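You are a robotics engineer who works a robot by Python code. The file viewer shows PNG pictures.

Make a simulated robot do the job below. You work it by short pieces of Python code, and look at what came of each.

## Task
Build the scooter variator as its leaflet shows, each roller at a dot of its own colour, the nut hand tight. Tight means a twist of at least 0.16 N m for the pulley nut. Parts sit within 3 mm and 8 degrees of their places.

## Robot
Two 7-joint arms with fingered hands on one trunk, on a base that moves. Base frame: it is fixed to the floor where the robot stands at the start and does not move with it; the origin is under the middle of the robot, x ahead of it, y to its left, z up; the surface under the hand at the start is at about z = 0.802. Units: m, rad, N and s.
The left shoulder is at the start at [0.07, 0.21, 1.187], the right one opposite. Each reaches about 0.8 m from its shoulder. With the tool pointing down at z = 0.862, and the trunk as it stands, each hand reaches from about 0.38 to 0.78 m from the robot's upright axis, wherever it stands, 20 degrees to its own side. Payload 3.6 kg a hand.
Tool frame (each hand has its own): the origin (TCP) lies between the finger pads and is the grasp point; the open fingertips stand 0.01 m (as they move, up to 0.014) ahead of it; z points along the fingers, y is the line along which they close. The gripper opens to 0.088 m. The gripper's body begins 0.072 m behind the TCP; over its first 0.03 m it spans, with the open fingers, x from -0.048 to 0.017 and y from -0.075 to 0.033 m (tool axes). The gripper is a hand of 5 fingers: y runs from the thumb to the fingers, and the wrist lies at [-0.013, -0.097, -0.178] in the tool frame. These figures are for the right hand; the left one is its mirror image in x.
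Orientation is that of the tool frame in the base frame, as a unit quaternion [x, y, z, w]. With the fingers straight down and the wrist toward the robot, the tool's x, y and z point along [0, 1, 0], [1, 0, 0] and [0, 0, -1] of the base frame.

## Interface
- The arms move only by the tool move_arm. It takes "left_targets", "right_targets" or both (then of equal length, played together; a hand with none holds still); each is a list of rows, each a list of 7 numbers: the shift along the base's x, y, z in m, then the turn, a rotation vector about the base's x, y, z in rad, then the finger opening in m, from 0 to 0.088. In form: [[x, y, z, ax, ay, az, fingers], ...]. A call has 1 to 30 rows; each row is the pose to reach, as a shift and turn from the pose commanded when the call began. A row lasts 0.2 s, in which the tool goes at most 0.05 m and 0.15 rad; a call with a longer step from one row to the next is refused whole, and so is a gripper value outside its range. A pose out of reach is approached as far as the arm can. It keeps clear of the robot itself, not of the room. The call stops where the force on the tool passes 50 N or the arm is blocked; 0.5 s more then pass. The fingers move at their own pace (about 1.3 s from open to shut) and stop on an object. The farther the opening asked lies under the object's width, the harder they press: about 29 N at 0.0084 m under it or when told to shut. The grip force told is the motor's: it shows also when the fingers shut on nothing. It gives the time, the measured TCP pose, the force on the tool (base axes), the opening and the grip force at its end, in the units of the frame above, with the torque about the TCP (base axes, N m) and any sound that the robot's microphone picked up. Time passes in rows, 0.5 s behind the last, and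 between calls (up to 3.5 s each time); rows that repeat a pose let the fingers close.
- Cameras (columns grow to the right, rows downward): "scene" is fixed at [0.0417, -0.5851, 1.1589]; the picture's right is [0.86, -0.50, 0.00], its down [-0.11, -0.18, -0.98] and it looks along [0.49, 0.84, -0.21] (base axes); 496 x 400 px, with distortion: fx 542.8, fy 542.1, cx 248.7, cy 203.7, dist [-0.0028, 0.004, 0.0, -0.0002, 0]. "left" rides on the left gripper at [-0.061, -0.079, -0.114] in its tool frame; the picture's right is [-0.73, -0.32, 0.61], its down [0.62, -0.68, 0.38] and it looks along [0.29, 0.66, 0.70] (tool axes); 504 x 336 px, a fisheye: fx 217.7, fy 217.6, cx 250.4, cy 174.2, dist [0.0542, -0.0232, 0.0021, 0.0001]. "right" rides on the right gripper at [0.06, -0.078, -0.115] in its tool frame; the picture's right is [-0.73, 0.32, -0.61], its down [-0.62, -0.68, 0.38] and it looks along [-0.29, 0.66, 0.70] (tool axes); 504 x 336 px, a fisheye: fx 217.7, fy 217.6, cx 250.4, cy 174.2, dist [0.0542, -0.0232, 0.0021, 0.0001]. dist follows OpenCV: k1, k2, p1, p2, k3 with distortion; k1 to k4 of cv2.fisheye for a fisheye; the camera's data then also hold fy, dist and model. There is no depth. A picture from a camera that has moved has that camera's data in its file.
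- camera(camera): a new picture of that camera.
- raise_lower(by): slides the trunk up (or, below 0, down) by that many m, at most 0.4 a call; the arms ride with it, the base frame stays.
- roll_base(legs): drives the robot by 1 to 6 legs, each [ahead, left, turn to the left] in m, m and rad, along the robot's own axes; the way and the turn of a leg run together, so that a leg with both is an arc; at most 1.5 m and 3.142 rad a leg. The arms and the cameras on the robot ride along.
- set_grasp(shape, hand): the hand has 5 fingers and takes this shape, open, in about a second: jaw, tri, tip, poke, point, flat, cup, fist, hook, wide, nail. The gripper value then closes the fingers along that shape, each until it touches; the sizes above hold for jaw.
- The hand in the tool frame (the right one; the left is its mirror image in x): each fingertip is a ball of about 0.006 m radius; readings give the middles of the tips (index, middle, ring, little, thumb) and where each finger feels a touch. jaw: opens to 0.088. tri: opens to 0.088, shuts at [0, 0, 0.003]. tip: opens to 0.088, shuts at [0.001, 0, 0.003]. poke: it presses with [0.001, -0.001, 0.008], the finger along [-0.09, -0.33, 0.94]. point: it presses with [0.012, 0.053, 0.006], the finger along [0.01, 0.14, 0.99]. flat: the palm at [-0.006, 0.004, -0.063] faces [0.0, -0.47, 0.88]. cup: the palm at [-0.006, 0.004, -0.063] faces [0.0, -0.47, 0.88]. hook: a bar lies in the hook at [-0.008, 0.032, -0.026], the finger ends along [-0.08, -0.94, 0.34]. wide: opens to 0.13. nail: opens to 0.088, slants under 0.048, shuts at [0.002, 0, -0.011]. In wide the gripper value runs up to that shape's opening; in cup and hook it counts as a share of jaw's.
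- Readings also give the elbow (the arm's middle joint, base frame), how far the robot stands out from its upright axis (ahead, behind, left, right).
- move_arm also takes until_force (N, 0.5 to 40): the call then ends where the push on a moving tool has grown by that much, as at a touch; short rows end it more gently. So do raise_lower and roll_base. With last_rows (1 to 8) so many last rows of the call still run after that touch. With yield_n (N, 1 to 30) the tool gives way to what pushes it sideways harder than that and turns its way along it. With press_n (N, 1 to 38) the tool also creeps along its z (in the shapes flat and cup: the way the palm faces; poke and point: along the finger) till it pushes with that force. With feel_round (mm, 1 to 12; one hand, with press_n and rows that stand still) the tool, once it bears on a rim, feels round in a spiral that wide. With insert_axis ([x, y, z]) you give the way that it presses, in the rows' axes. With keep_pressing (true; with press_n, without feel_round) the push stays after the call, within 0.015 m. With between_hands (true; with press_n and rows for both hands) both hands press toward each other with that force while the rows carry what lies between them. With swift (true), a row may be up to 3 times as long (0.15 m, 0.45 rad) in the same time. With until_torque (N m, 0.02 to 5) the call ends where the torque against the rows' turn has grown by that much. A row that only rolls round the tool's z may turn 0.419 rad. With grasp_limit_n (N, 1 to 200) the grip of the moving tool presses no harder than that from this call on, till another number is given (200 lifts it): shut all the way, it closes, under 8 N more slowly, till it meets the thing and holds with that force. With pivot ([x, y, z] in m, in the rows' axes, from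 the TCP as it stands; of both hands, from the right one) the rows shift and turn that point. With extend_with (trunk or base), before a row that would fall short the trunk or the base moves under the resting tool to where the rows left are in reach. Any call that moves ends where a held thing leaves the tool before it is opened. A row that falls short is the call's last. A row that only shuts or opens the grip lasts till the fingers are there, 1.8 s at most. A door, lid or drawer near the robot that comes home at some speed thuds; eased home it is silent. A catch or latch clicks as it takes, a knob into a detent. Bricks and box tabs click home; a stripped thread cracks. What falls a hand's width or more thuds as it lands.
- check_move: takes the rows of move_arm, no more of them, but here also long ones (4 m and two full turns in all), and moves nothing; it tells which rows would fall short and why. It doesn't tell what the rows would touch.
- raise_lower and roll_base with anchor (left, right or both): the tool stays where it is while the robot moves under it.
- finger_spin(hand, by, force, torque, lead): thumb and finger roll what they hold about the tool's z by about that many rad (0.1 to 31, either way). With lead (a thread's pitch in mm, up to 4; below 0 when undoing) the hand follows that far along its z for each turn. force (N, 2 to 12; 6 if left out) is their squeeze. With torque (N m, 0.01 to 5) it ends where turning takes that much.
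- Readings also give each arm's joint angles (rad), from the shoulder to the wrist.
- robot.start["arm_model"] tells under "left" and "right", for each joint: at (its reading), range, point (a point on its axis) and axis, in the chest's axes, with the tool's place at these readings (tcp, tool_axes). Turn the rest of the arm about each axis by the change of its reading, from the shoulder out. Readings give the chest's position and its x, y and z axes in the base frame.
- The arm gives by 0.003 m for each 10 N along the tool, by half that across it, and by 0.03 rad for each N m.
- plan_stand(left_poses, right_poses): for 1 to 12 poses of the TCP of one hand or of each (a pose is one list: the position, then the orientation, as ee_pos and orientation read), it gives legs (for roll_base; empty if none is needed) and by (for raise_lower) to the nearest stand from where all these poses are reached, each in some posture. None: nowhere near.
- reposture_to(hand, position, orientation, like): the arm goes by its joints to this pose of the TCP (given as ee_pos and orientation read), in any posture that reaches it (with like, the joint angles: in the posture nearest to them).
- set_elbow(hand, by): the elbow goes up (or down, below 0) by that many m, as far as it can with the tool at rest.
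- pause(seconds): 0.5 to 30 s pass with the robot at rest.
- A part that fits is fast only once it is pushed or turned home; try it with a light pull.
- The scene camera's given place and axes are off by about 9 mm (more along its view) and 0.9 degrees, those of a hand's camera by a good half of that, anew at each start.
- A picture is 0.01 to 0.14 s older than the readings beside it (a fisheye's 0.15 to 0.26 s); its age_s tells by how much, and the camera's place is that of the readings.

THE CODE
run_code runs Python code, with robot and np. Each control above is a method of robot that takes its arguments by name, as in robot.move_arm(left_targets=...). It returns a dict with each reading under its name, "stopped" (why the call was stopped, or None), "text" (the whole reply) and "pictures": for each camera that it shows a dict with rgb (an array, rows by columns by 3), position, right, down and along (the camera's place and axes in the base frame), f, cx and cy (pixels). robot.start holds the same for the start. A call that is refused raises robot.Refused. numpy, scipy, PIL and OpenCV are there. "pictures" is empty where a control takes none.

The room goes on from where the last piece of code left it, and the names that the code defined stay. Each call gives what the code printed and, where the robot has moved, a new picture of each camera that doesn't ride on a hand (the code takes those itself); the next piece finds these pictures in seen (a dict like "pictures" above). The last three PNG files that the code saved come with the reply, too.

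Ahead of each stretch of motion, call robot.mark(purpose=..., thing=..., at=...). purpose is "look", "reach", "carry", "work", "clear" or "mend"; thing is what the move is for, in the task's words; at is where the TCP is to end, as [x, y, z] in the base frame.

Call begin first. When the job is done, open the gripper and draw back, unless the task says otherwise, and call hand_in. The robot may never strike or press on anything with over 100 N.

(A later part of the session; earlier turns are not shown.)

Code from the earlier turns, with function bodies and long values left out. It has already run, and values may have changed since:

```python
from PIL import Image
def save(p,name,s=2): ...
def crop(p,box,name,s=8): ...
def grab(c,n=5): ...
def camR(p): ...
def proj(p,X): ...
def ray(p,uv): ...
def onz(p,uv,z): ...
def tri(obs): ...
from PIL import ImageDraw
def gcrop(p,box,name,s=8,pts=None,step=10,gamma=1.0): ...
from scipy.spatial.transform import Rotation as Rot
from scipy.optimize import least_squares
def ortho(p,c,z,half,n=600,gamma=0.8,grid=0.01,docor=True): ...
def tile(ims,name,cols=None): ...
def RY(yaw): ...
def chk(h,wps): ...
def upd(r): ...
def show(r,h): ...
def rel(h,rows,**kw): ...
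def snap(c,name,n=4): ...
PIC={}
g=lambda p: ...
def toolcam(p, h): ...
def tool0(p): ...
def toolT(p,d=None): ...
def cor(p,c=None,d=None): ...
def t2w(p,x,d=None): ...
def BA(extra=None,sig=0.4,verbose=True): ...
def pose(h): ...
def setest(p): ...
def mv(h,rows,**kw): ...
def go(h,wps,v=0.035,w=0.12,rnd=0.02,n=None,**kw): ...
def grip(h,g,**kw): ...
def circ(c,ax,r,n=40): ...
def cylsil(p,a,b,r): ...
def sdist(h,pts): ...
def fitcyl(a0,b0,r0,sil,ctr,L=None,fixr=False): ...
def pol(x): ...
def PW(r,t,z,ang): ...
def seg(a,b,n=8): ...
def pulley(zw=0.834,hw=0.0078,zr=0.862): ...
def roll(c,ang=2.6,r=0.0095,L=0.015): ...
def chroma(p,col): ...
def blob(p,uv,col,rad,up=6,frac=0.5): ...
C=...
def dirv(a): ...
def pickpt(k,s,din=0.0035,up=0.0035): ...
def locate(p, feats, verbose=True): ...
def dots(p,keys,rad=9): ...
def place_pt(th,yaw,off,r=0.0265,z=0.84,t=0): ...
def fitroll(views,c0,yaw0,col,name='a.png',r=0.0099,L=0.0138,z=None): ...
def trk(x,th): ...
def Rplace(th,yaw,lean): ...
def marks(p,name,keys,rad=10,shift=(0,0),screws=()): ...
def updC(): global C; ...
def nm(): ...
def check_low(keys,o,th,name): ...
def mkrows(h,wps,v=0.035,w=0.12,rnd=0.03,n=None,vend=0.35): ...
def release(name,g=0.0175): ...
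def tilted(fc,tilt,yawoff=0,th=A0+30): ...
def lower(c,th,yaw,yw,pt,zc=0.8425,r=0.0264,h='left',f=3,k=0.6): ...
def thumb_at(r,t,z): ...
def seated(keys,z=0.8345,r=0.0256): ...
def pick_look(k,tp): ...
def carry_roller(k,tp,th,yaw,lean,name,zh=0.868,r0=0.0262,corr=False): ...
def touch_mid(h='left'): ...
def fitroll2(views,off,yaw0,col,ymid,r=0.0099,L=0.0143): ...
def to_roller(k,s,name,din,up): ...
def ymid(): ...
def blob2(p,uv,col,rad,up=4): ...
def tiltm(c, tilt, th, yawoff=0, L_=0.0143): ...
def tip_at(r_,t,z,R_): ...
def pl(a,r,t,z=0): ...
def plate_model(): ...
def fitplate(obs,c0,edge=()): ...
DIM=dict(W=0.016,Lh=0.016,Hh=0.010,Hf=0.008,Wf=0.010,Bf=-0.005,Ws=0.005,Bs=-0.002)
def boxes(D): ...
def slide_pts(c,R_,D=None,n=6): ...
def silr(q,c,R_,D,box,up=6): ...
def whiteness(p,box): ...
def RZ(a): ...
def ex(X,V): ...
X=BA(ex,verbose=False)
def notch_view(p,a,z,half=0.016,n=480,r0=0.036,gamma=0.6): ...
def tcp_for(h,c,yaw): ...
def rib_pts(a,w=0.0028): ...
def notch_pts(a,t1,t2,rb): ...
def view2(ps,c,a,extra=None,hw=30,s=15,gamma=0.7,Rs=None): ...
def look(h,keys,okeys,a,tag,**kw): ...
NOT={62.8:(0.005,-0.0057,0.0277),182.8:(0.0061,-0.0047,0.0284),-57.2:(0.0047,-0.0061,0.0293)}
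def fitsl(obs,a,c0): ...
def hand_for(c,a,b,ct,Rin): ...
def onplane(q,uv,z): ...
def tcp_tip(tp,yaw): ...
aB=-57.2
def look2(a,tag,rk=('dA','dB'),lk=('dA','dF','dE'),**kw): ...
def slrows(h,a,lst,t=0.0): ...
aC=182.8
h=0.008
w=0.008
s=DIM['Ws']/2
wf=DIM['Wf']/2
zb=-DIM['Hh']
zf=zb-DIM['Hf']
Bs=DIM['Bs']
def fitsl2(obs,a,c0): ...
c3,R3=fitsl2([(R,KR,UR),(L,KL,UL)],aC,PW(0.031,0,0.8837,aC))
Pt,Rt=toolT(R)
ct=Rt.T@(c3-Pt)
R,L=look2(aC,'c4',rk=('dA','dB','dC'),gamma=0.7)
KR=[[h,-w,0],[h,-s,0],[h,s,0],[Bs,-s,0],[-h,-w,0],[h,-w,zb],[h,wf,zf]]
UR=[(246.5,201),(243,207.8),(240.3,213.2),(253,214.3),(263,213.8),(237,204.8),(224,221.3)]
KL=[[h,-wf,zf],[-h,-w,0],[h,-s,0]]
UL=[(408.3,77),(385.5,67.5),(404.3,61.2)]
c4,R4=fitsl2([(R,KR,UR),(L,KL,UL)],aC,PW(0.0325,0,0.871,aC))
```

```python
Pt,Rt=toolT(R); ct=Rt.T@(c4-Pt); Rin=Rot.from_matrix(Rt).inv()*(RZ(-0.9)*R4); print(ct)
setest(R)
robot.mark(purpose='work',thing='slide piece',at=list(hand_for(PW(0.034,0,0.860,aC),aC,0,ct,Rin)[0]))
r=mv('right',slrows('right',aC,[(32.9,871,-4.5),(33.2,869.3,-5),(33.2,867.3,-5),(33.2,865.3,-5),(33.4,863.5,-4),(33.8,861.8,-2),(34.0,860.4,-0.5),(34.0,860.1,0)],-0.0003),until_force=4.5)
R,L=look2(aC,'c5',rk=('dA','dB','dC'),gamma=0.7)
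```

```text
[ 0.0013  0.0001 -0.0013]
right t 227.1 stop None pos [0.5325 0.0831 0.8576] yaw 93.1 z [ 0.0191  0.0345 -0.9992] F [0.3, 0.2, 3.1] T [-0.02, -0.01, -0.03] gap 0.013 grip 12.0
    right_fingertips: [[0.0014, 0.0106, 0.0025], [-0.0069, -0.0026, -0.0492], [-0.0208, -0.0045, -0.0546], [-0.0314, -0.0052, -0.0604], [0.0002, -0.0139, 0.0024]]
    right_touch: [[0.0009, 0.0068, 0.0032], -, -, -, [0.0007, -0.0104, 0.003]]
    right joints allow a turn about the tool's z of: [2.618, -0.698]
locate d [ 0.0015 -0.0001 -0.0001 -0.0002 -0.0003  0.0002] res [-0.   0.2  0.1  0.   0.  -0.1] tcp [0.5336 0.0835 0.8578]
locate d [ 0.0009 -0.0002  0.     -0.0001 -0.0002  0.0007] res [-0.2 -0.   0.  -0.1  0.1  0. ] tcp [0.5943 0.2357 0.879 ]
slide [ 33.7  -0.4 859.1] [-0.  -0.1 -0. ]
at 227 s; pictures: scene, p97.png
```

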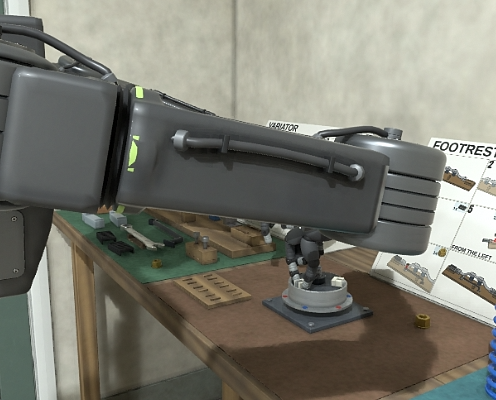

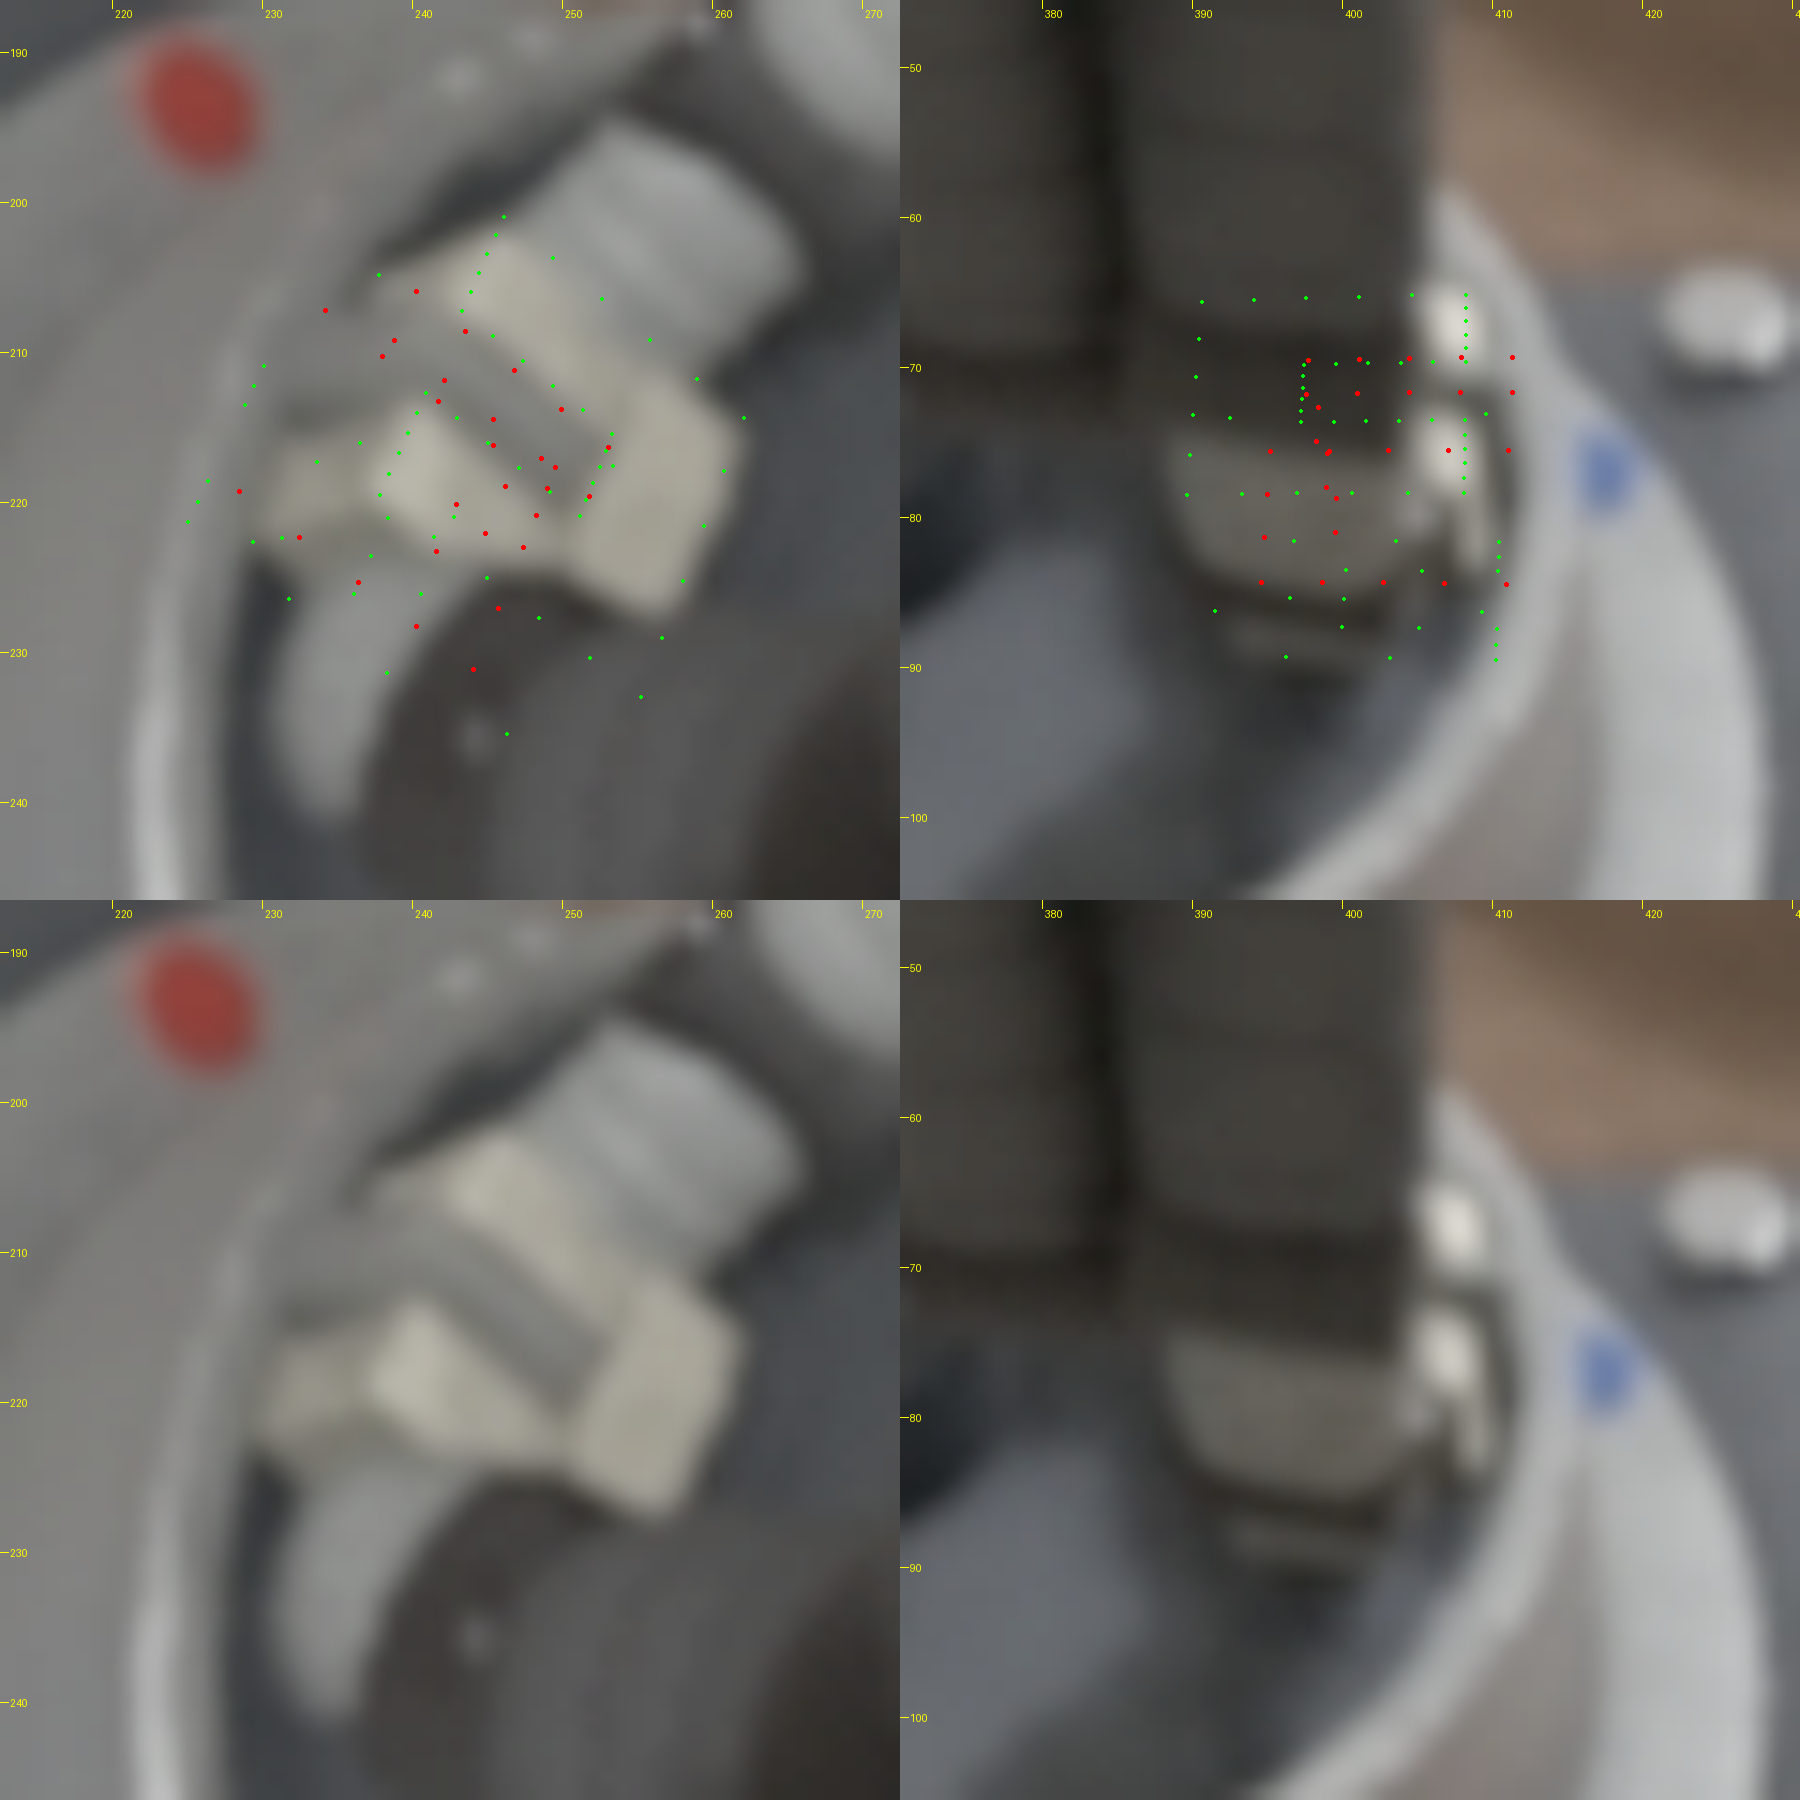

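```python
print(X['nut'],X['shaft'])
N0=np.array([0.6754,-0.0404,0.8159])
ims=[ortho(PIC[k],N0,0.8165,0.022,600,0.55,0.005) for k in ('c0r','LsA','RsA')]
for k in ('c0r','LsA','RsA'):
    p=PIC[k]; u,v=proj(cor(p),N0-[0,0,0.006])[0].astype(int); ims.append(gcrop(p,(u-20,v-20,u+20,v+20),None,15,gamma=0.55))
tile(ims,nm(),3)
S=PIC['S_a0']; u,v=proj(cor(S),N0-[0,0,0.006])[0].astype(int); u2,v2=proj(cor(S),X['shaft']-[0,0,0.012])[0].astype(int)
tile([gcrop(S,(u-20,v-20,u+20,v+20),None,20,gamma=0.8),gcrop(S,(u2-20,v2-20,u2+20,v2+20),None,20,gamma=0.8)],nm())
```

```text
[ 0.6754 -0.0404  0.8159] [0.5659 0.0847 0.8773]
at 227 s; pictures: p98.png, p99.png
```

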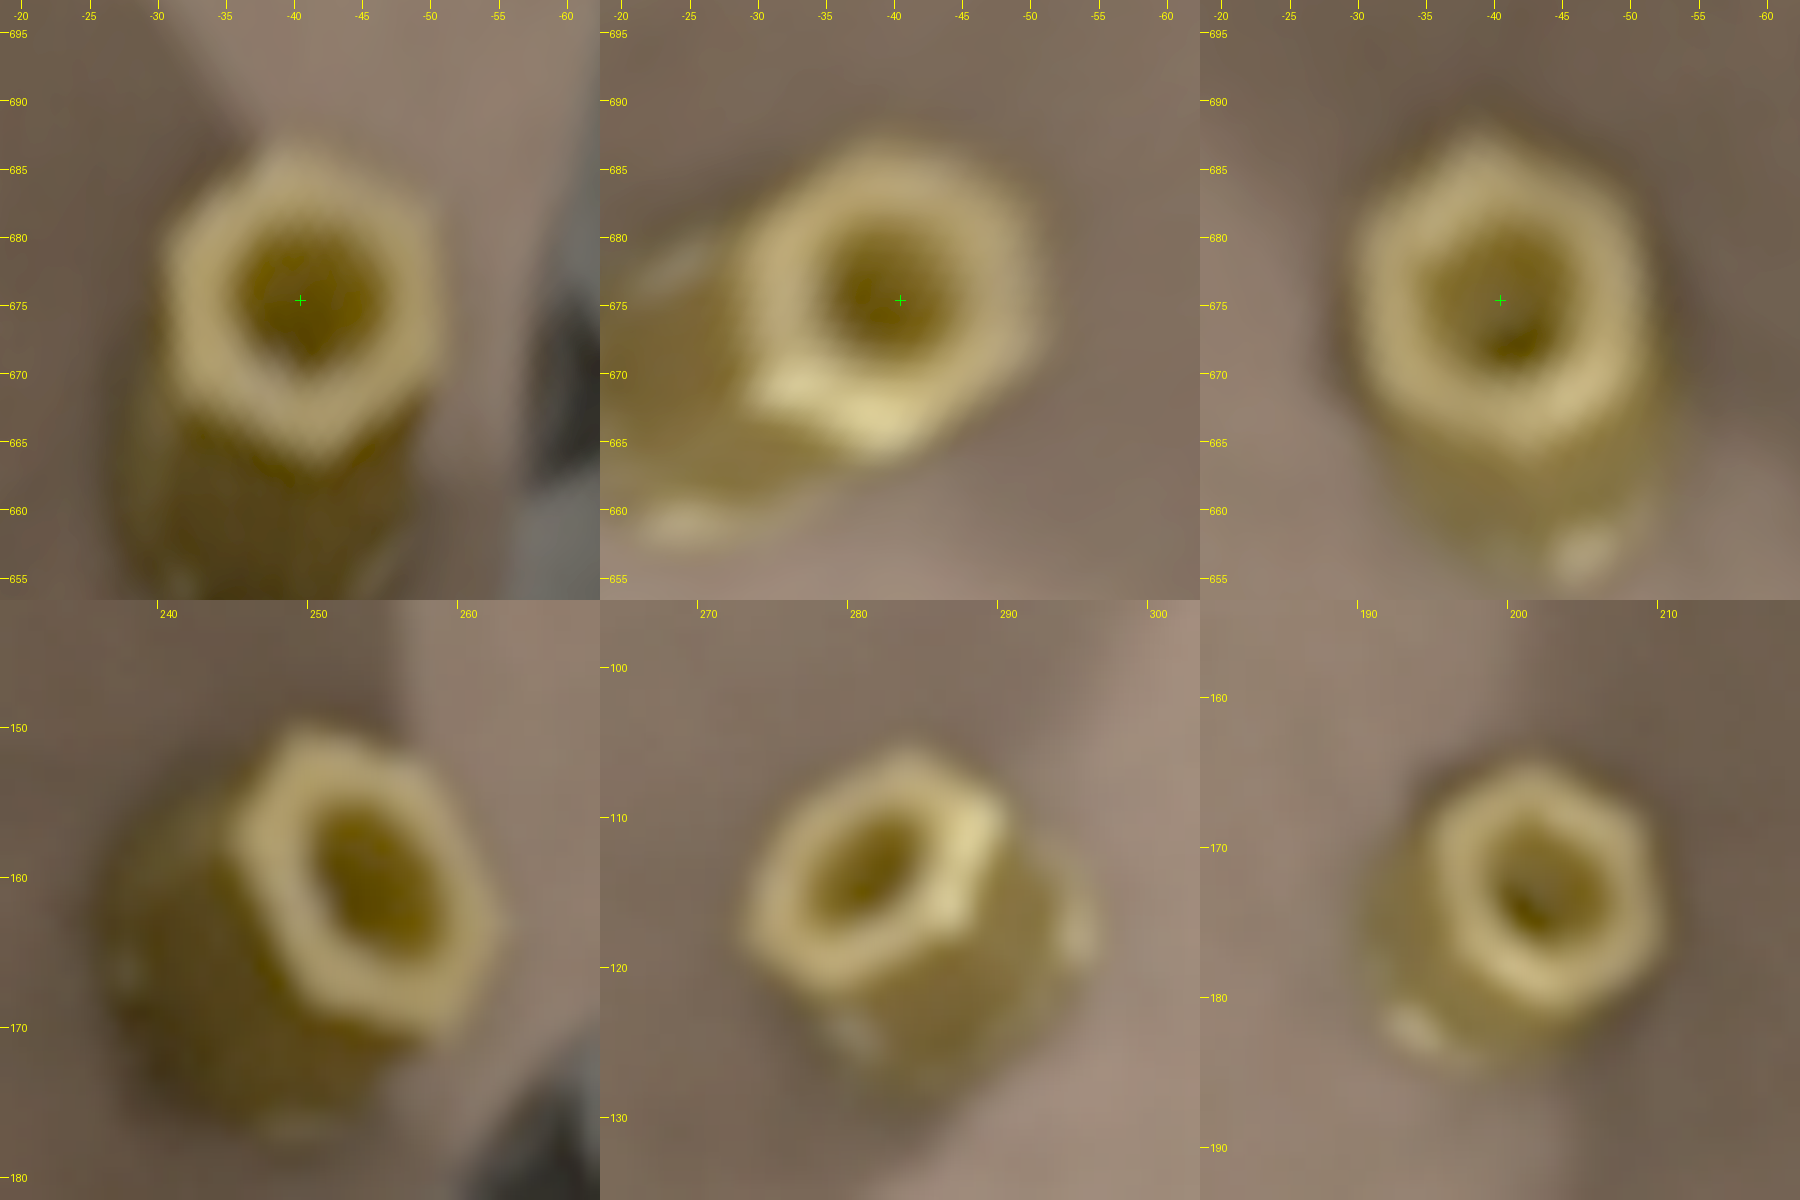

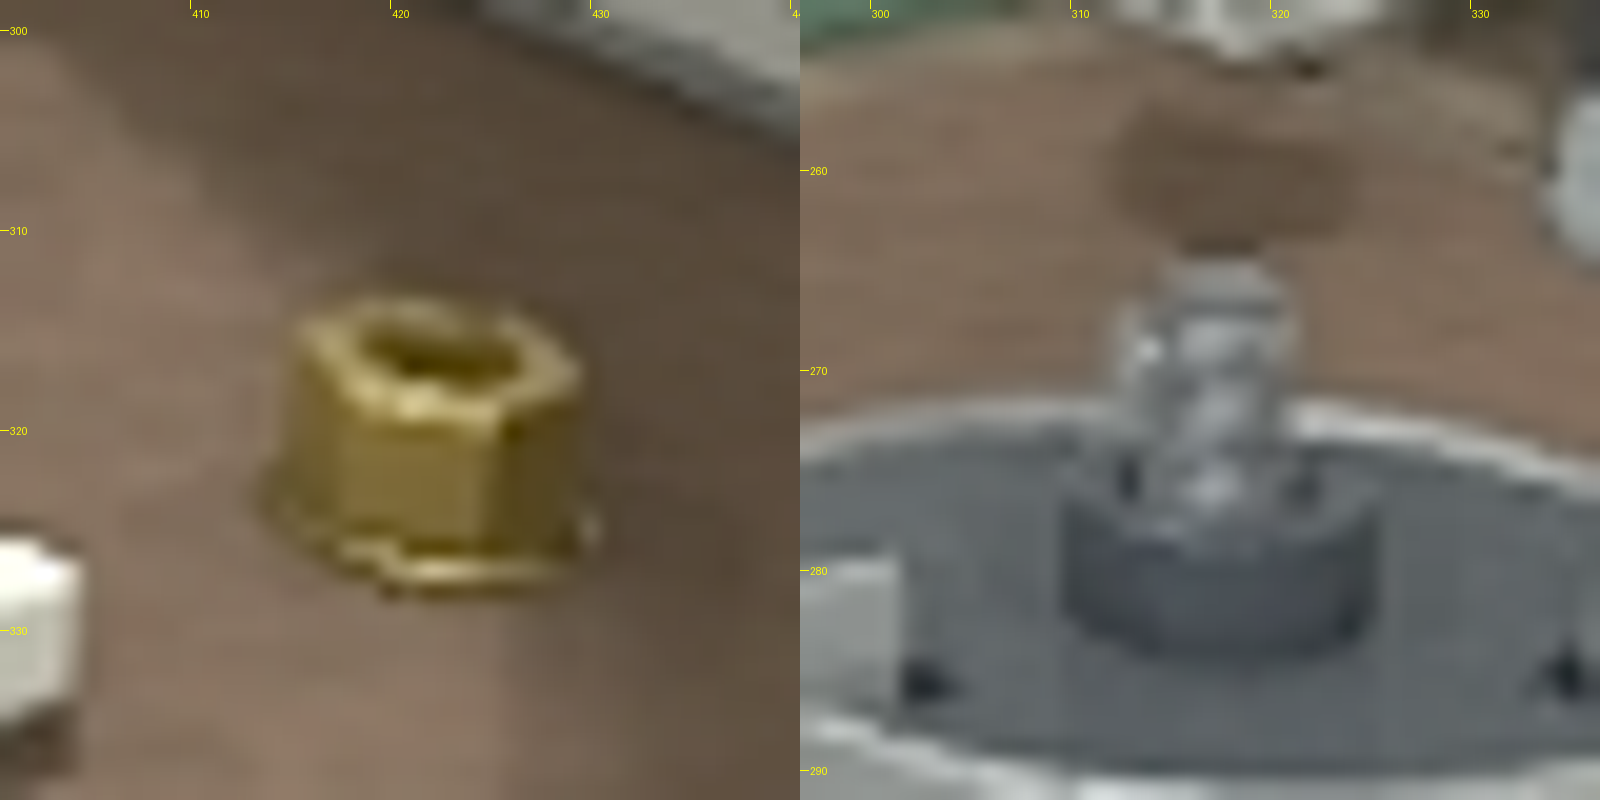

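```python
setest(R); p0=pose('right')[0]
N0=np.array([0.6755,-0.0404,0.8165]); pn=N0+[0,0,-0.003]
print(chk('right',[(pn+[0,0,0.025],35.5),(pn,35.5),(np.r_[C,0.90],35.5),(np.r_[C,0.87],35.5),(np.r_[C,0.87],-20),(np.r_[C,0.87],90)]))
robot.mark(purpose='clear',thing='slide piece',at=list(p0+[0,0,0.03]))
r=mv('right',[[0,0,0.0015,0,0,0,0.0215]])
robot.mark(purpose='reach',thing='pulley nut',at=list(pn))
r=go('right',[(p0+[0,0,0.010],93,0.0215),(p0+[0,-0.004,0.030],91,0.026),((0.555,0.02,0.893),72,0.034),(pn+[-0.02,0.008,0.055],42,0.038),(pn+[0,0,0.026],35.5,0.038)],v=0.028,rnd=0.008)
L=snap('left','d0l'); R=snap('right','d0r')
tile([Image.fromarray(p['rgb']).resize((1000,667),Image.BICUBIC) for p in (L,R)],nm())
```

```text
every row is in reach
right fingertips at the last pose, as now bent (base frame): [[0.564, 0.095, 0.866], [0.571, 0.083, 0.919], [0.585, 0.081, 0.925], [0.595, 0.08, 0.93], [0.564, 0.072, 0.868]]
   meas-cmd mm [-1.3  1.1 -1.1] rot [ 0.0009  0.0014 -0.0015]
right t 227.8 stop None pos [0.5332 0.0838 0.859 ] yaw 93.2 z [ 0.02    0.0339 -0.9992] F [-0.4, 1.3, 0.3] T [0.01, -0.03, -0.01] gap 0.017 grip 0.1
    right_fingertips: [[0.0012, 0.0129, 0.003], [-0.0069, -0.0026, -0.0492], [-0.0208, -0.0045, -0.0546], [-0.0314, -0.0052, -0.0604], [0.0006, -0.0158, 0.0016]]
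    right_touch: [[0.0037, 0.013, 0.0094], -, -, -, [0.0026, -0.0168, 0.0087]]
    right joints allow a turn about the tool's z of: [2.618, -0.698]
   meas-cmd mm [-0.1 -1.7 -2. ] rot [-0.0107  0.001  -0.0029]
right t 231.0 stop None pos [ 0.6755 -0.0409  0.8389] yaw 35.4 z [-0.0003 -0.0032 -1.    ] F [-0.1, -0.1, 0.1] T [0.01, -0.01, 0.03] gap 0.0373 grip 0.1
    right_fingertips: [[-0.0005, 0.0246, 0.0032], [-0.0075, -0.0042, -0.0392], [-0.0208, -0.0064, -0.0479], [-0.0296, -0.0069, -0.0517], [0.0002, -0.0263, 0.0023]]
    right joints allow a turn about the tool's z of: [1.396, -0.524]
at 231 s; pictures: scene, p100.png
```

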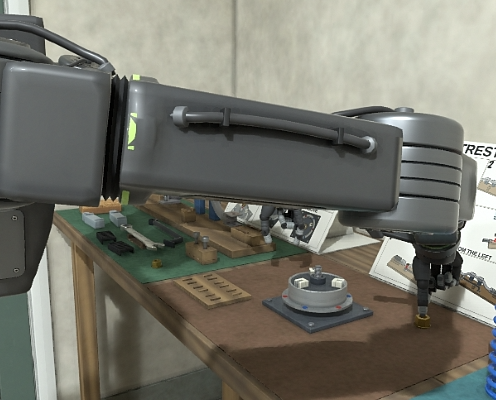

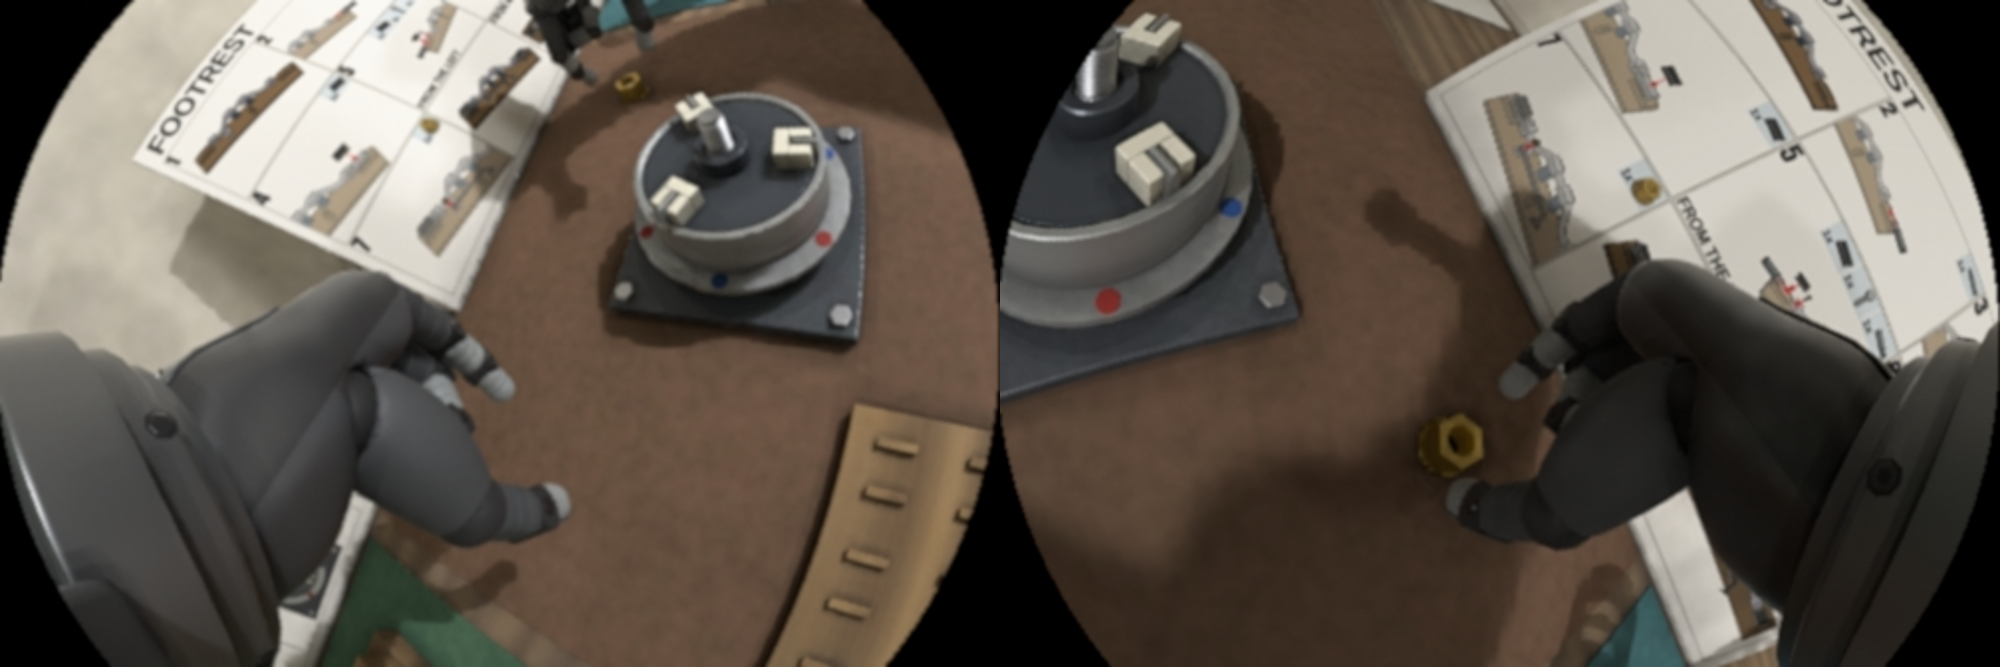

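```python
locate(R,dots(R,['dD','dC'])); locate(L,dots(L,['dA','dF','dE']))
def nut_pts(c,R_,az=5.5,af=0.0195,H=0.0135,Hf=0.002,rf=0.012):
    rc=af/2/np.cos(np.pi/6); V=[rc*dirv(az+60*k) for k in range(7)]
    m=[seg(V[k],V[k+1],3) for k in range(6)]+[np.array([0.006*dirv(30*k) for k in range(12)])]+[np.array([rf*dirv(15*k)-[0,0,H] for k in range(24)])]
    return c+R_.apply(np.concatenate(m))
PN=nut_pts(N0,RZ(0))
ims=[]
for p,PP in ((R,PN),(L,PN),(R,slide_pts(PW(0.034,0,0.8595,aB),RZ(aB))),(L,slide_pts(PW(0.034,0,0.8595,62.8),RZ(62.8))),(L,slide_pts(PW(0.034,0,0.8595,aC),RZ(aC))),(L,slide_pts(PW(0.034,0,0.8595,aB),RZ(aB)))):
    uv=proj(cor(p),PP); u,v=uv.mean(0).astype(int); ims.append(gcrop(p,(u-25,v-25,u+25,v+25),None,12,uv,gamma=0.6))
tile(ims,nm(),3)
```

```text
locate d [-0.0001  0.0001 -0.0001  0.0001 -0.0002  0.0005] res [-0.1 -0.1  0.1  0.1] tcp [ 0.6749 -0.0421  0.8383]
locate d [ 0.0008 -0.0001 -0.     -0.     -0.      0.0009] res [-0.2 -0.1  0.1 -0.   0.   0.1] tcp [0.5944 0.2356 0.879 ]
at 231 s; pictures: p101.png
```

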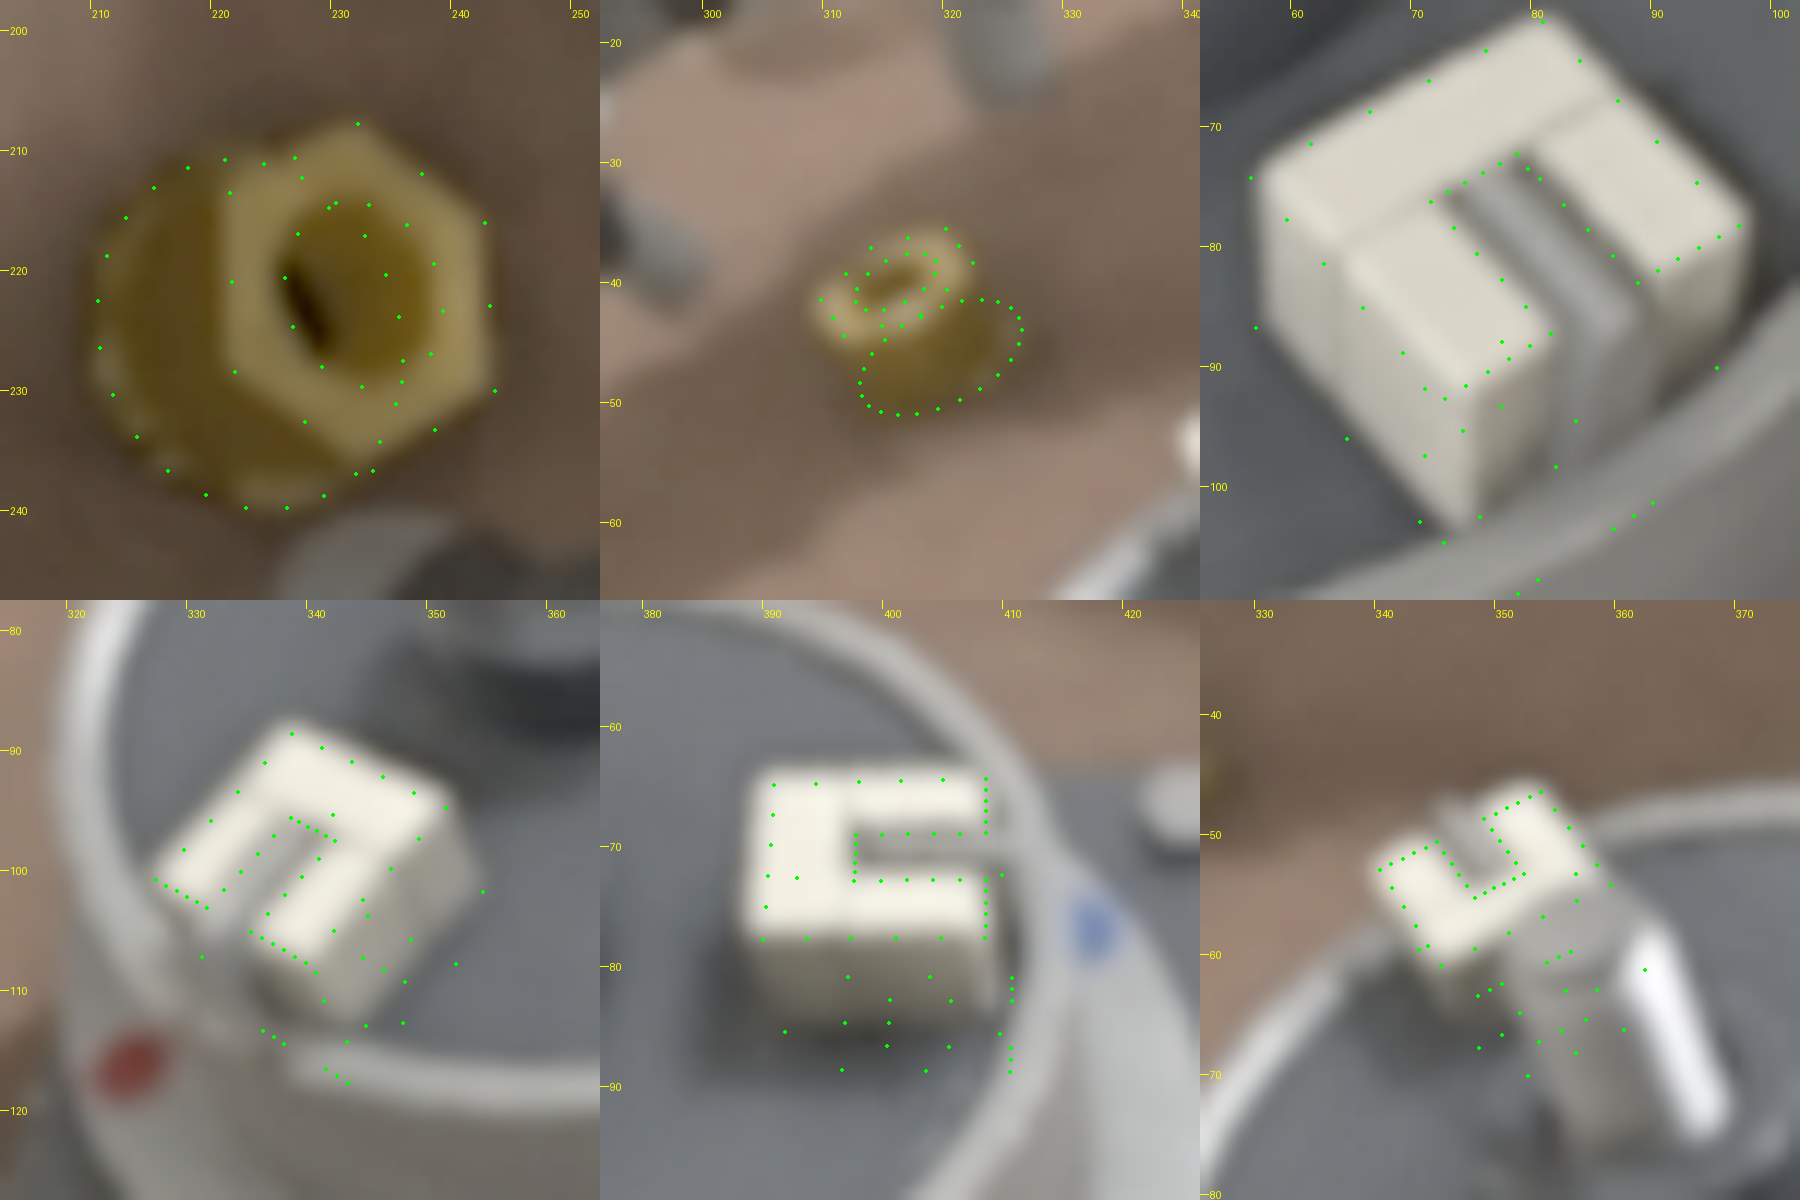

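```python
setest(R)
pn=N0+[0,0,-0.0025]+0.0003*dirv(125.5)
r=go('right',[(pn+[0,0,0.010],35.5,0.032),(pn,35.5,0.030)],v=0.008)
R1=snap('right','d1r'); locate(R1,dots(R1,['dD','dC']))
r=mv('right',[[0,0,0,0,0,0,0.0],[0,0,0,0,0,0,0.0]],grasp_limit_n=10)
R2=snap('right','d2r'); locate(R2,dots(R2,['dD','dC']))
ims=[]
for p in (R1,R2):
    uv=proj(cor(p),PN); u,v=uv.mean(0).astype(int); ims.append(gcrop(p,(u-30,v-30,u+30,v+30),None,15,uv,gamma=0.6))
tile(ims,nm())
```

```text
meas-cmd mm [-0.4  1.3 -0.6] rot [0.0072 0.0008 0.0015]
right t 232.4 stop None pos [ 0.6752 -0.0398  0.8138] yaw 35.5 z [-0.0002  0.0022 -1.    ] F [-0.9, 0.3, 0.4] T [-0.04, 0.01, 0.03] gap 0.0323 grip 0.1
    right_fingertips: [[-0.0006, 0.0216, 0.0028], [-0.0074, -0.0026, -0.0404], [-0.0209, -0.0063, -0.0464], [-0.0296, -0.0069, -0.0517], [0.0001, -0.0225, 0.0017]]
    right joints allow a turn about the tool's z of: [0.0, 0.0]
locate d [ 0.0002 -0.0002  0.0004  0.0004  0.      0.0001] res [ 0.1 -0.1 -0.   0.1] tcp [ 0.6755 -0.0392  0.8149]
   meas-cmd mm [-0.2  0.9 -0.7] rot [ 0.005   0.0006 -0.0034]
right t 234.5 stop None pos [ 0.6751 -0.0395  0.8136] yaw 35.5 z [-0.0004  0.0037 -1.    ] F [0.3, -0.6, -0.3] T [-0.02, 0.01, 0.0] gap 0.0159 grip 9.9
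    left_mean force: [0.29, -0.01, -0.03]
    right_mean force: [-0.12, -0.06, 0.14]
    right_fingertips: [[0.0001, 0.0116, 0.0027], [-0.0075, -0.0031, -0.0473], [-0.0208, -0.0066, -0.0517], [-0.0298, -0.0065, -0.0568], [0.0005, -0.014, 0.0025]]
    right_touch: [[0.0002, 0.0083, 0.0025], -, -, -, [0.0004, -0.0104, 0.0023]]
    right joints allow a turn about the tool's z of: [0.0, 0.0]
locate d [ 0.0003 -0.0004 -0.0001  0.0001 -0.0003  0.0005] res [-0.1 -0.2  0.1  0.2] tcp [ 0.6757 -0.0394  0.8141]
at 234 s; pictures: scene, p102.png
```

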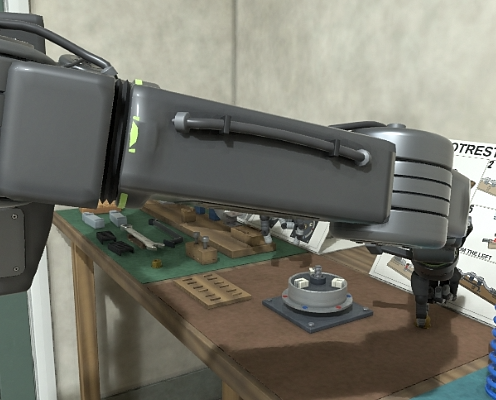

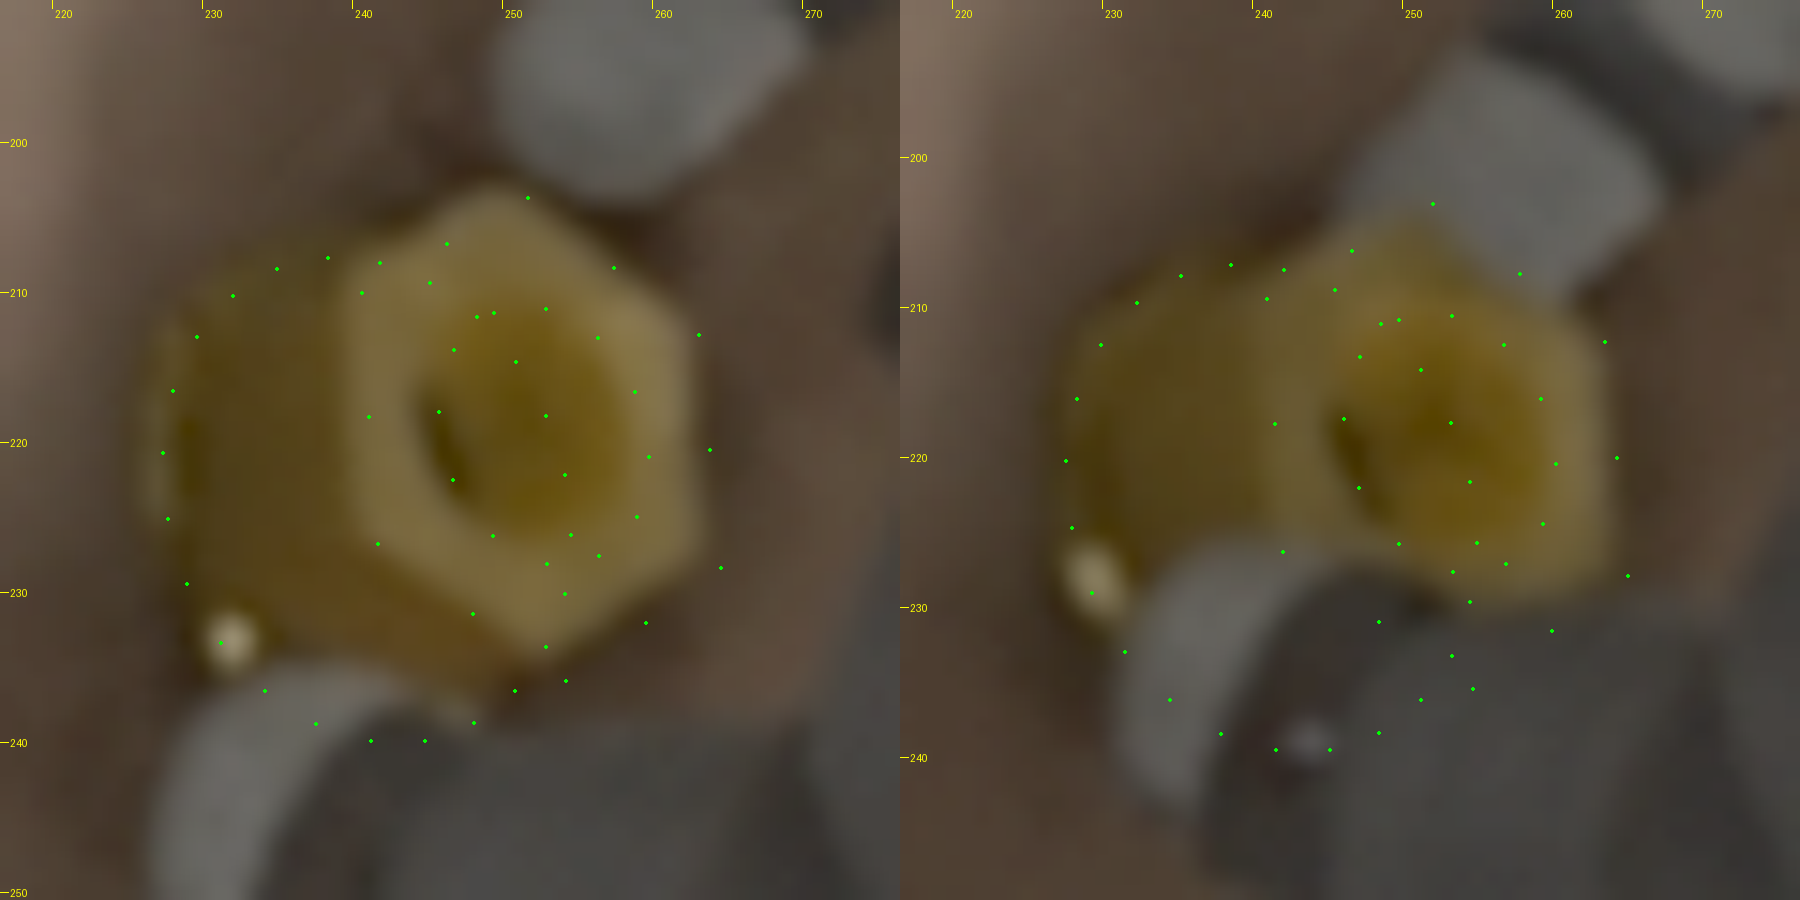

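```python
cn=np.array([0.0001,-0.0010,-0.0024])
setest(R2); p0=pose('right')[0]
pt=np.r_[C,0.8975]-RY(35.5).apply(cn)*[1,1,0]
robot.mark(purpose='carry',thing='pulley nut',at=list(pt-[0,0,0.011]))
r=go('right',[(p0+[0,0,0.025],35.5,0),((0.645,-0.005,0.888),35.5,0),(pt+[0.012,-0.014,0.008],35.5,0),(pt,35.5,0)],v=0.025)
def lookn(tag,rk=('dA','dB'),lk=('dA','dF','dE'),gamma=0.6,hw=30,s=15,az=None):
    R=snap('right',tag+'r'); L=snap('left',tag+'l'); locate(R,dots(R,rk)); locate(L,dots(L,lk))
    Pt,Rt=toolT(R); c=Pt+Rt@cn; print('nut top',np.round((c-np.r_[C,0])*1000,1))
    PN=nut_pts(c,Rot.from_matrix(Rt)*RY(35.5).inv(),af=0.019)
    SH=np.concatenate([np.array([np.r_[C,z]+r_*dirv(30*k) for k in range(12)]) for z,r_ in ((0.8773,0.005),(0.8595,0.013))])
    ims=[];ims2=[]
    for p in (R,L):
        uv=proj(cor(p),PN); u,v=proj(cor(p),np.r_[C,0.5*(c[2]+0.866)])[0].astype(int); box=(u-hw,v-hw,u+hw,v+hw)
        im=gcrop(p,box,None,s,uv,gamma=gamma); d=ImageDraw.Draw(im)
        for u_,v_ in proj(cor(p),SH):
            x=(u_-box[0]+.5)*s;y=(v_-box[1]+.5)*s; d.ellipse([x-2,y-2,x+2,y+2],fill=(255,0,0))
        ims.append(im); ims2.append(gcrop(p,box,None,s,None,gamma=gamma))
    tile(ims+ims2,nm(),2); return R,L
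R,L=lookn('d3')
```

```text
meas-cmd mm [0.3 1.  2.2] rot [-0.0001 -0.0045 -0.0002]
right t 237.3 stop None pos [0.5668 0.0855 0.8982] yaw 35.5 z [ 0.0013 -0.     -1.    ] F [0.1, -0.6, -0.4] T [0.0, 0.01, -0.01] gap 0.0159 grip 10.1
    right_fingertips: [[0.0001, 0.0116, 0.0027], [-0.0073, -0.0023, -0.0486], [-0.0211, -0.0051, -0.0544], [-0.0303, -0.0052, -0.0585], [0.0005, -0.014, 0.0025]]
    right_touch: [[-0.0009, 0.0092, 0.0038], -, -, -, [-0.0001, -0.01, 0.0019]]
    right joints allow a turn about the tool's z of: [1.396, -1.396]
locate d [ 0.0006 -0.0004 -0.0003 -0.0002 -0.0003  0.0002] res [ 0.1  0.3 -0.  -0.3] tcp [0.5673 0.0844 0.8998]
locate d [ 0.0009 -0.     -0.      0.     -0.0001  0.0008] res [-0.2 -0.   0.  -0.   0.   0.1] tcp [0.5945 0.2357 0.8788]
nut top [  0.6  -0.8 902.2]
at 237 s; pictures: scene, p103.png
```

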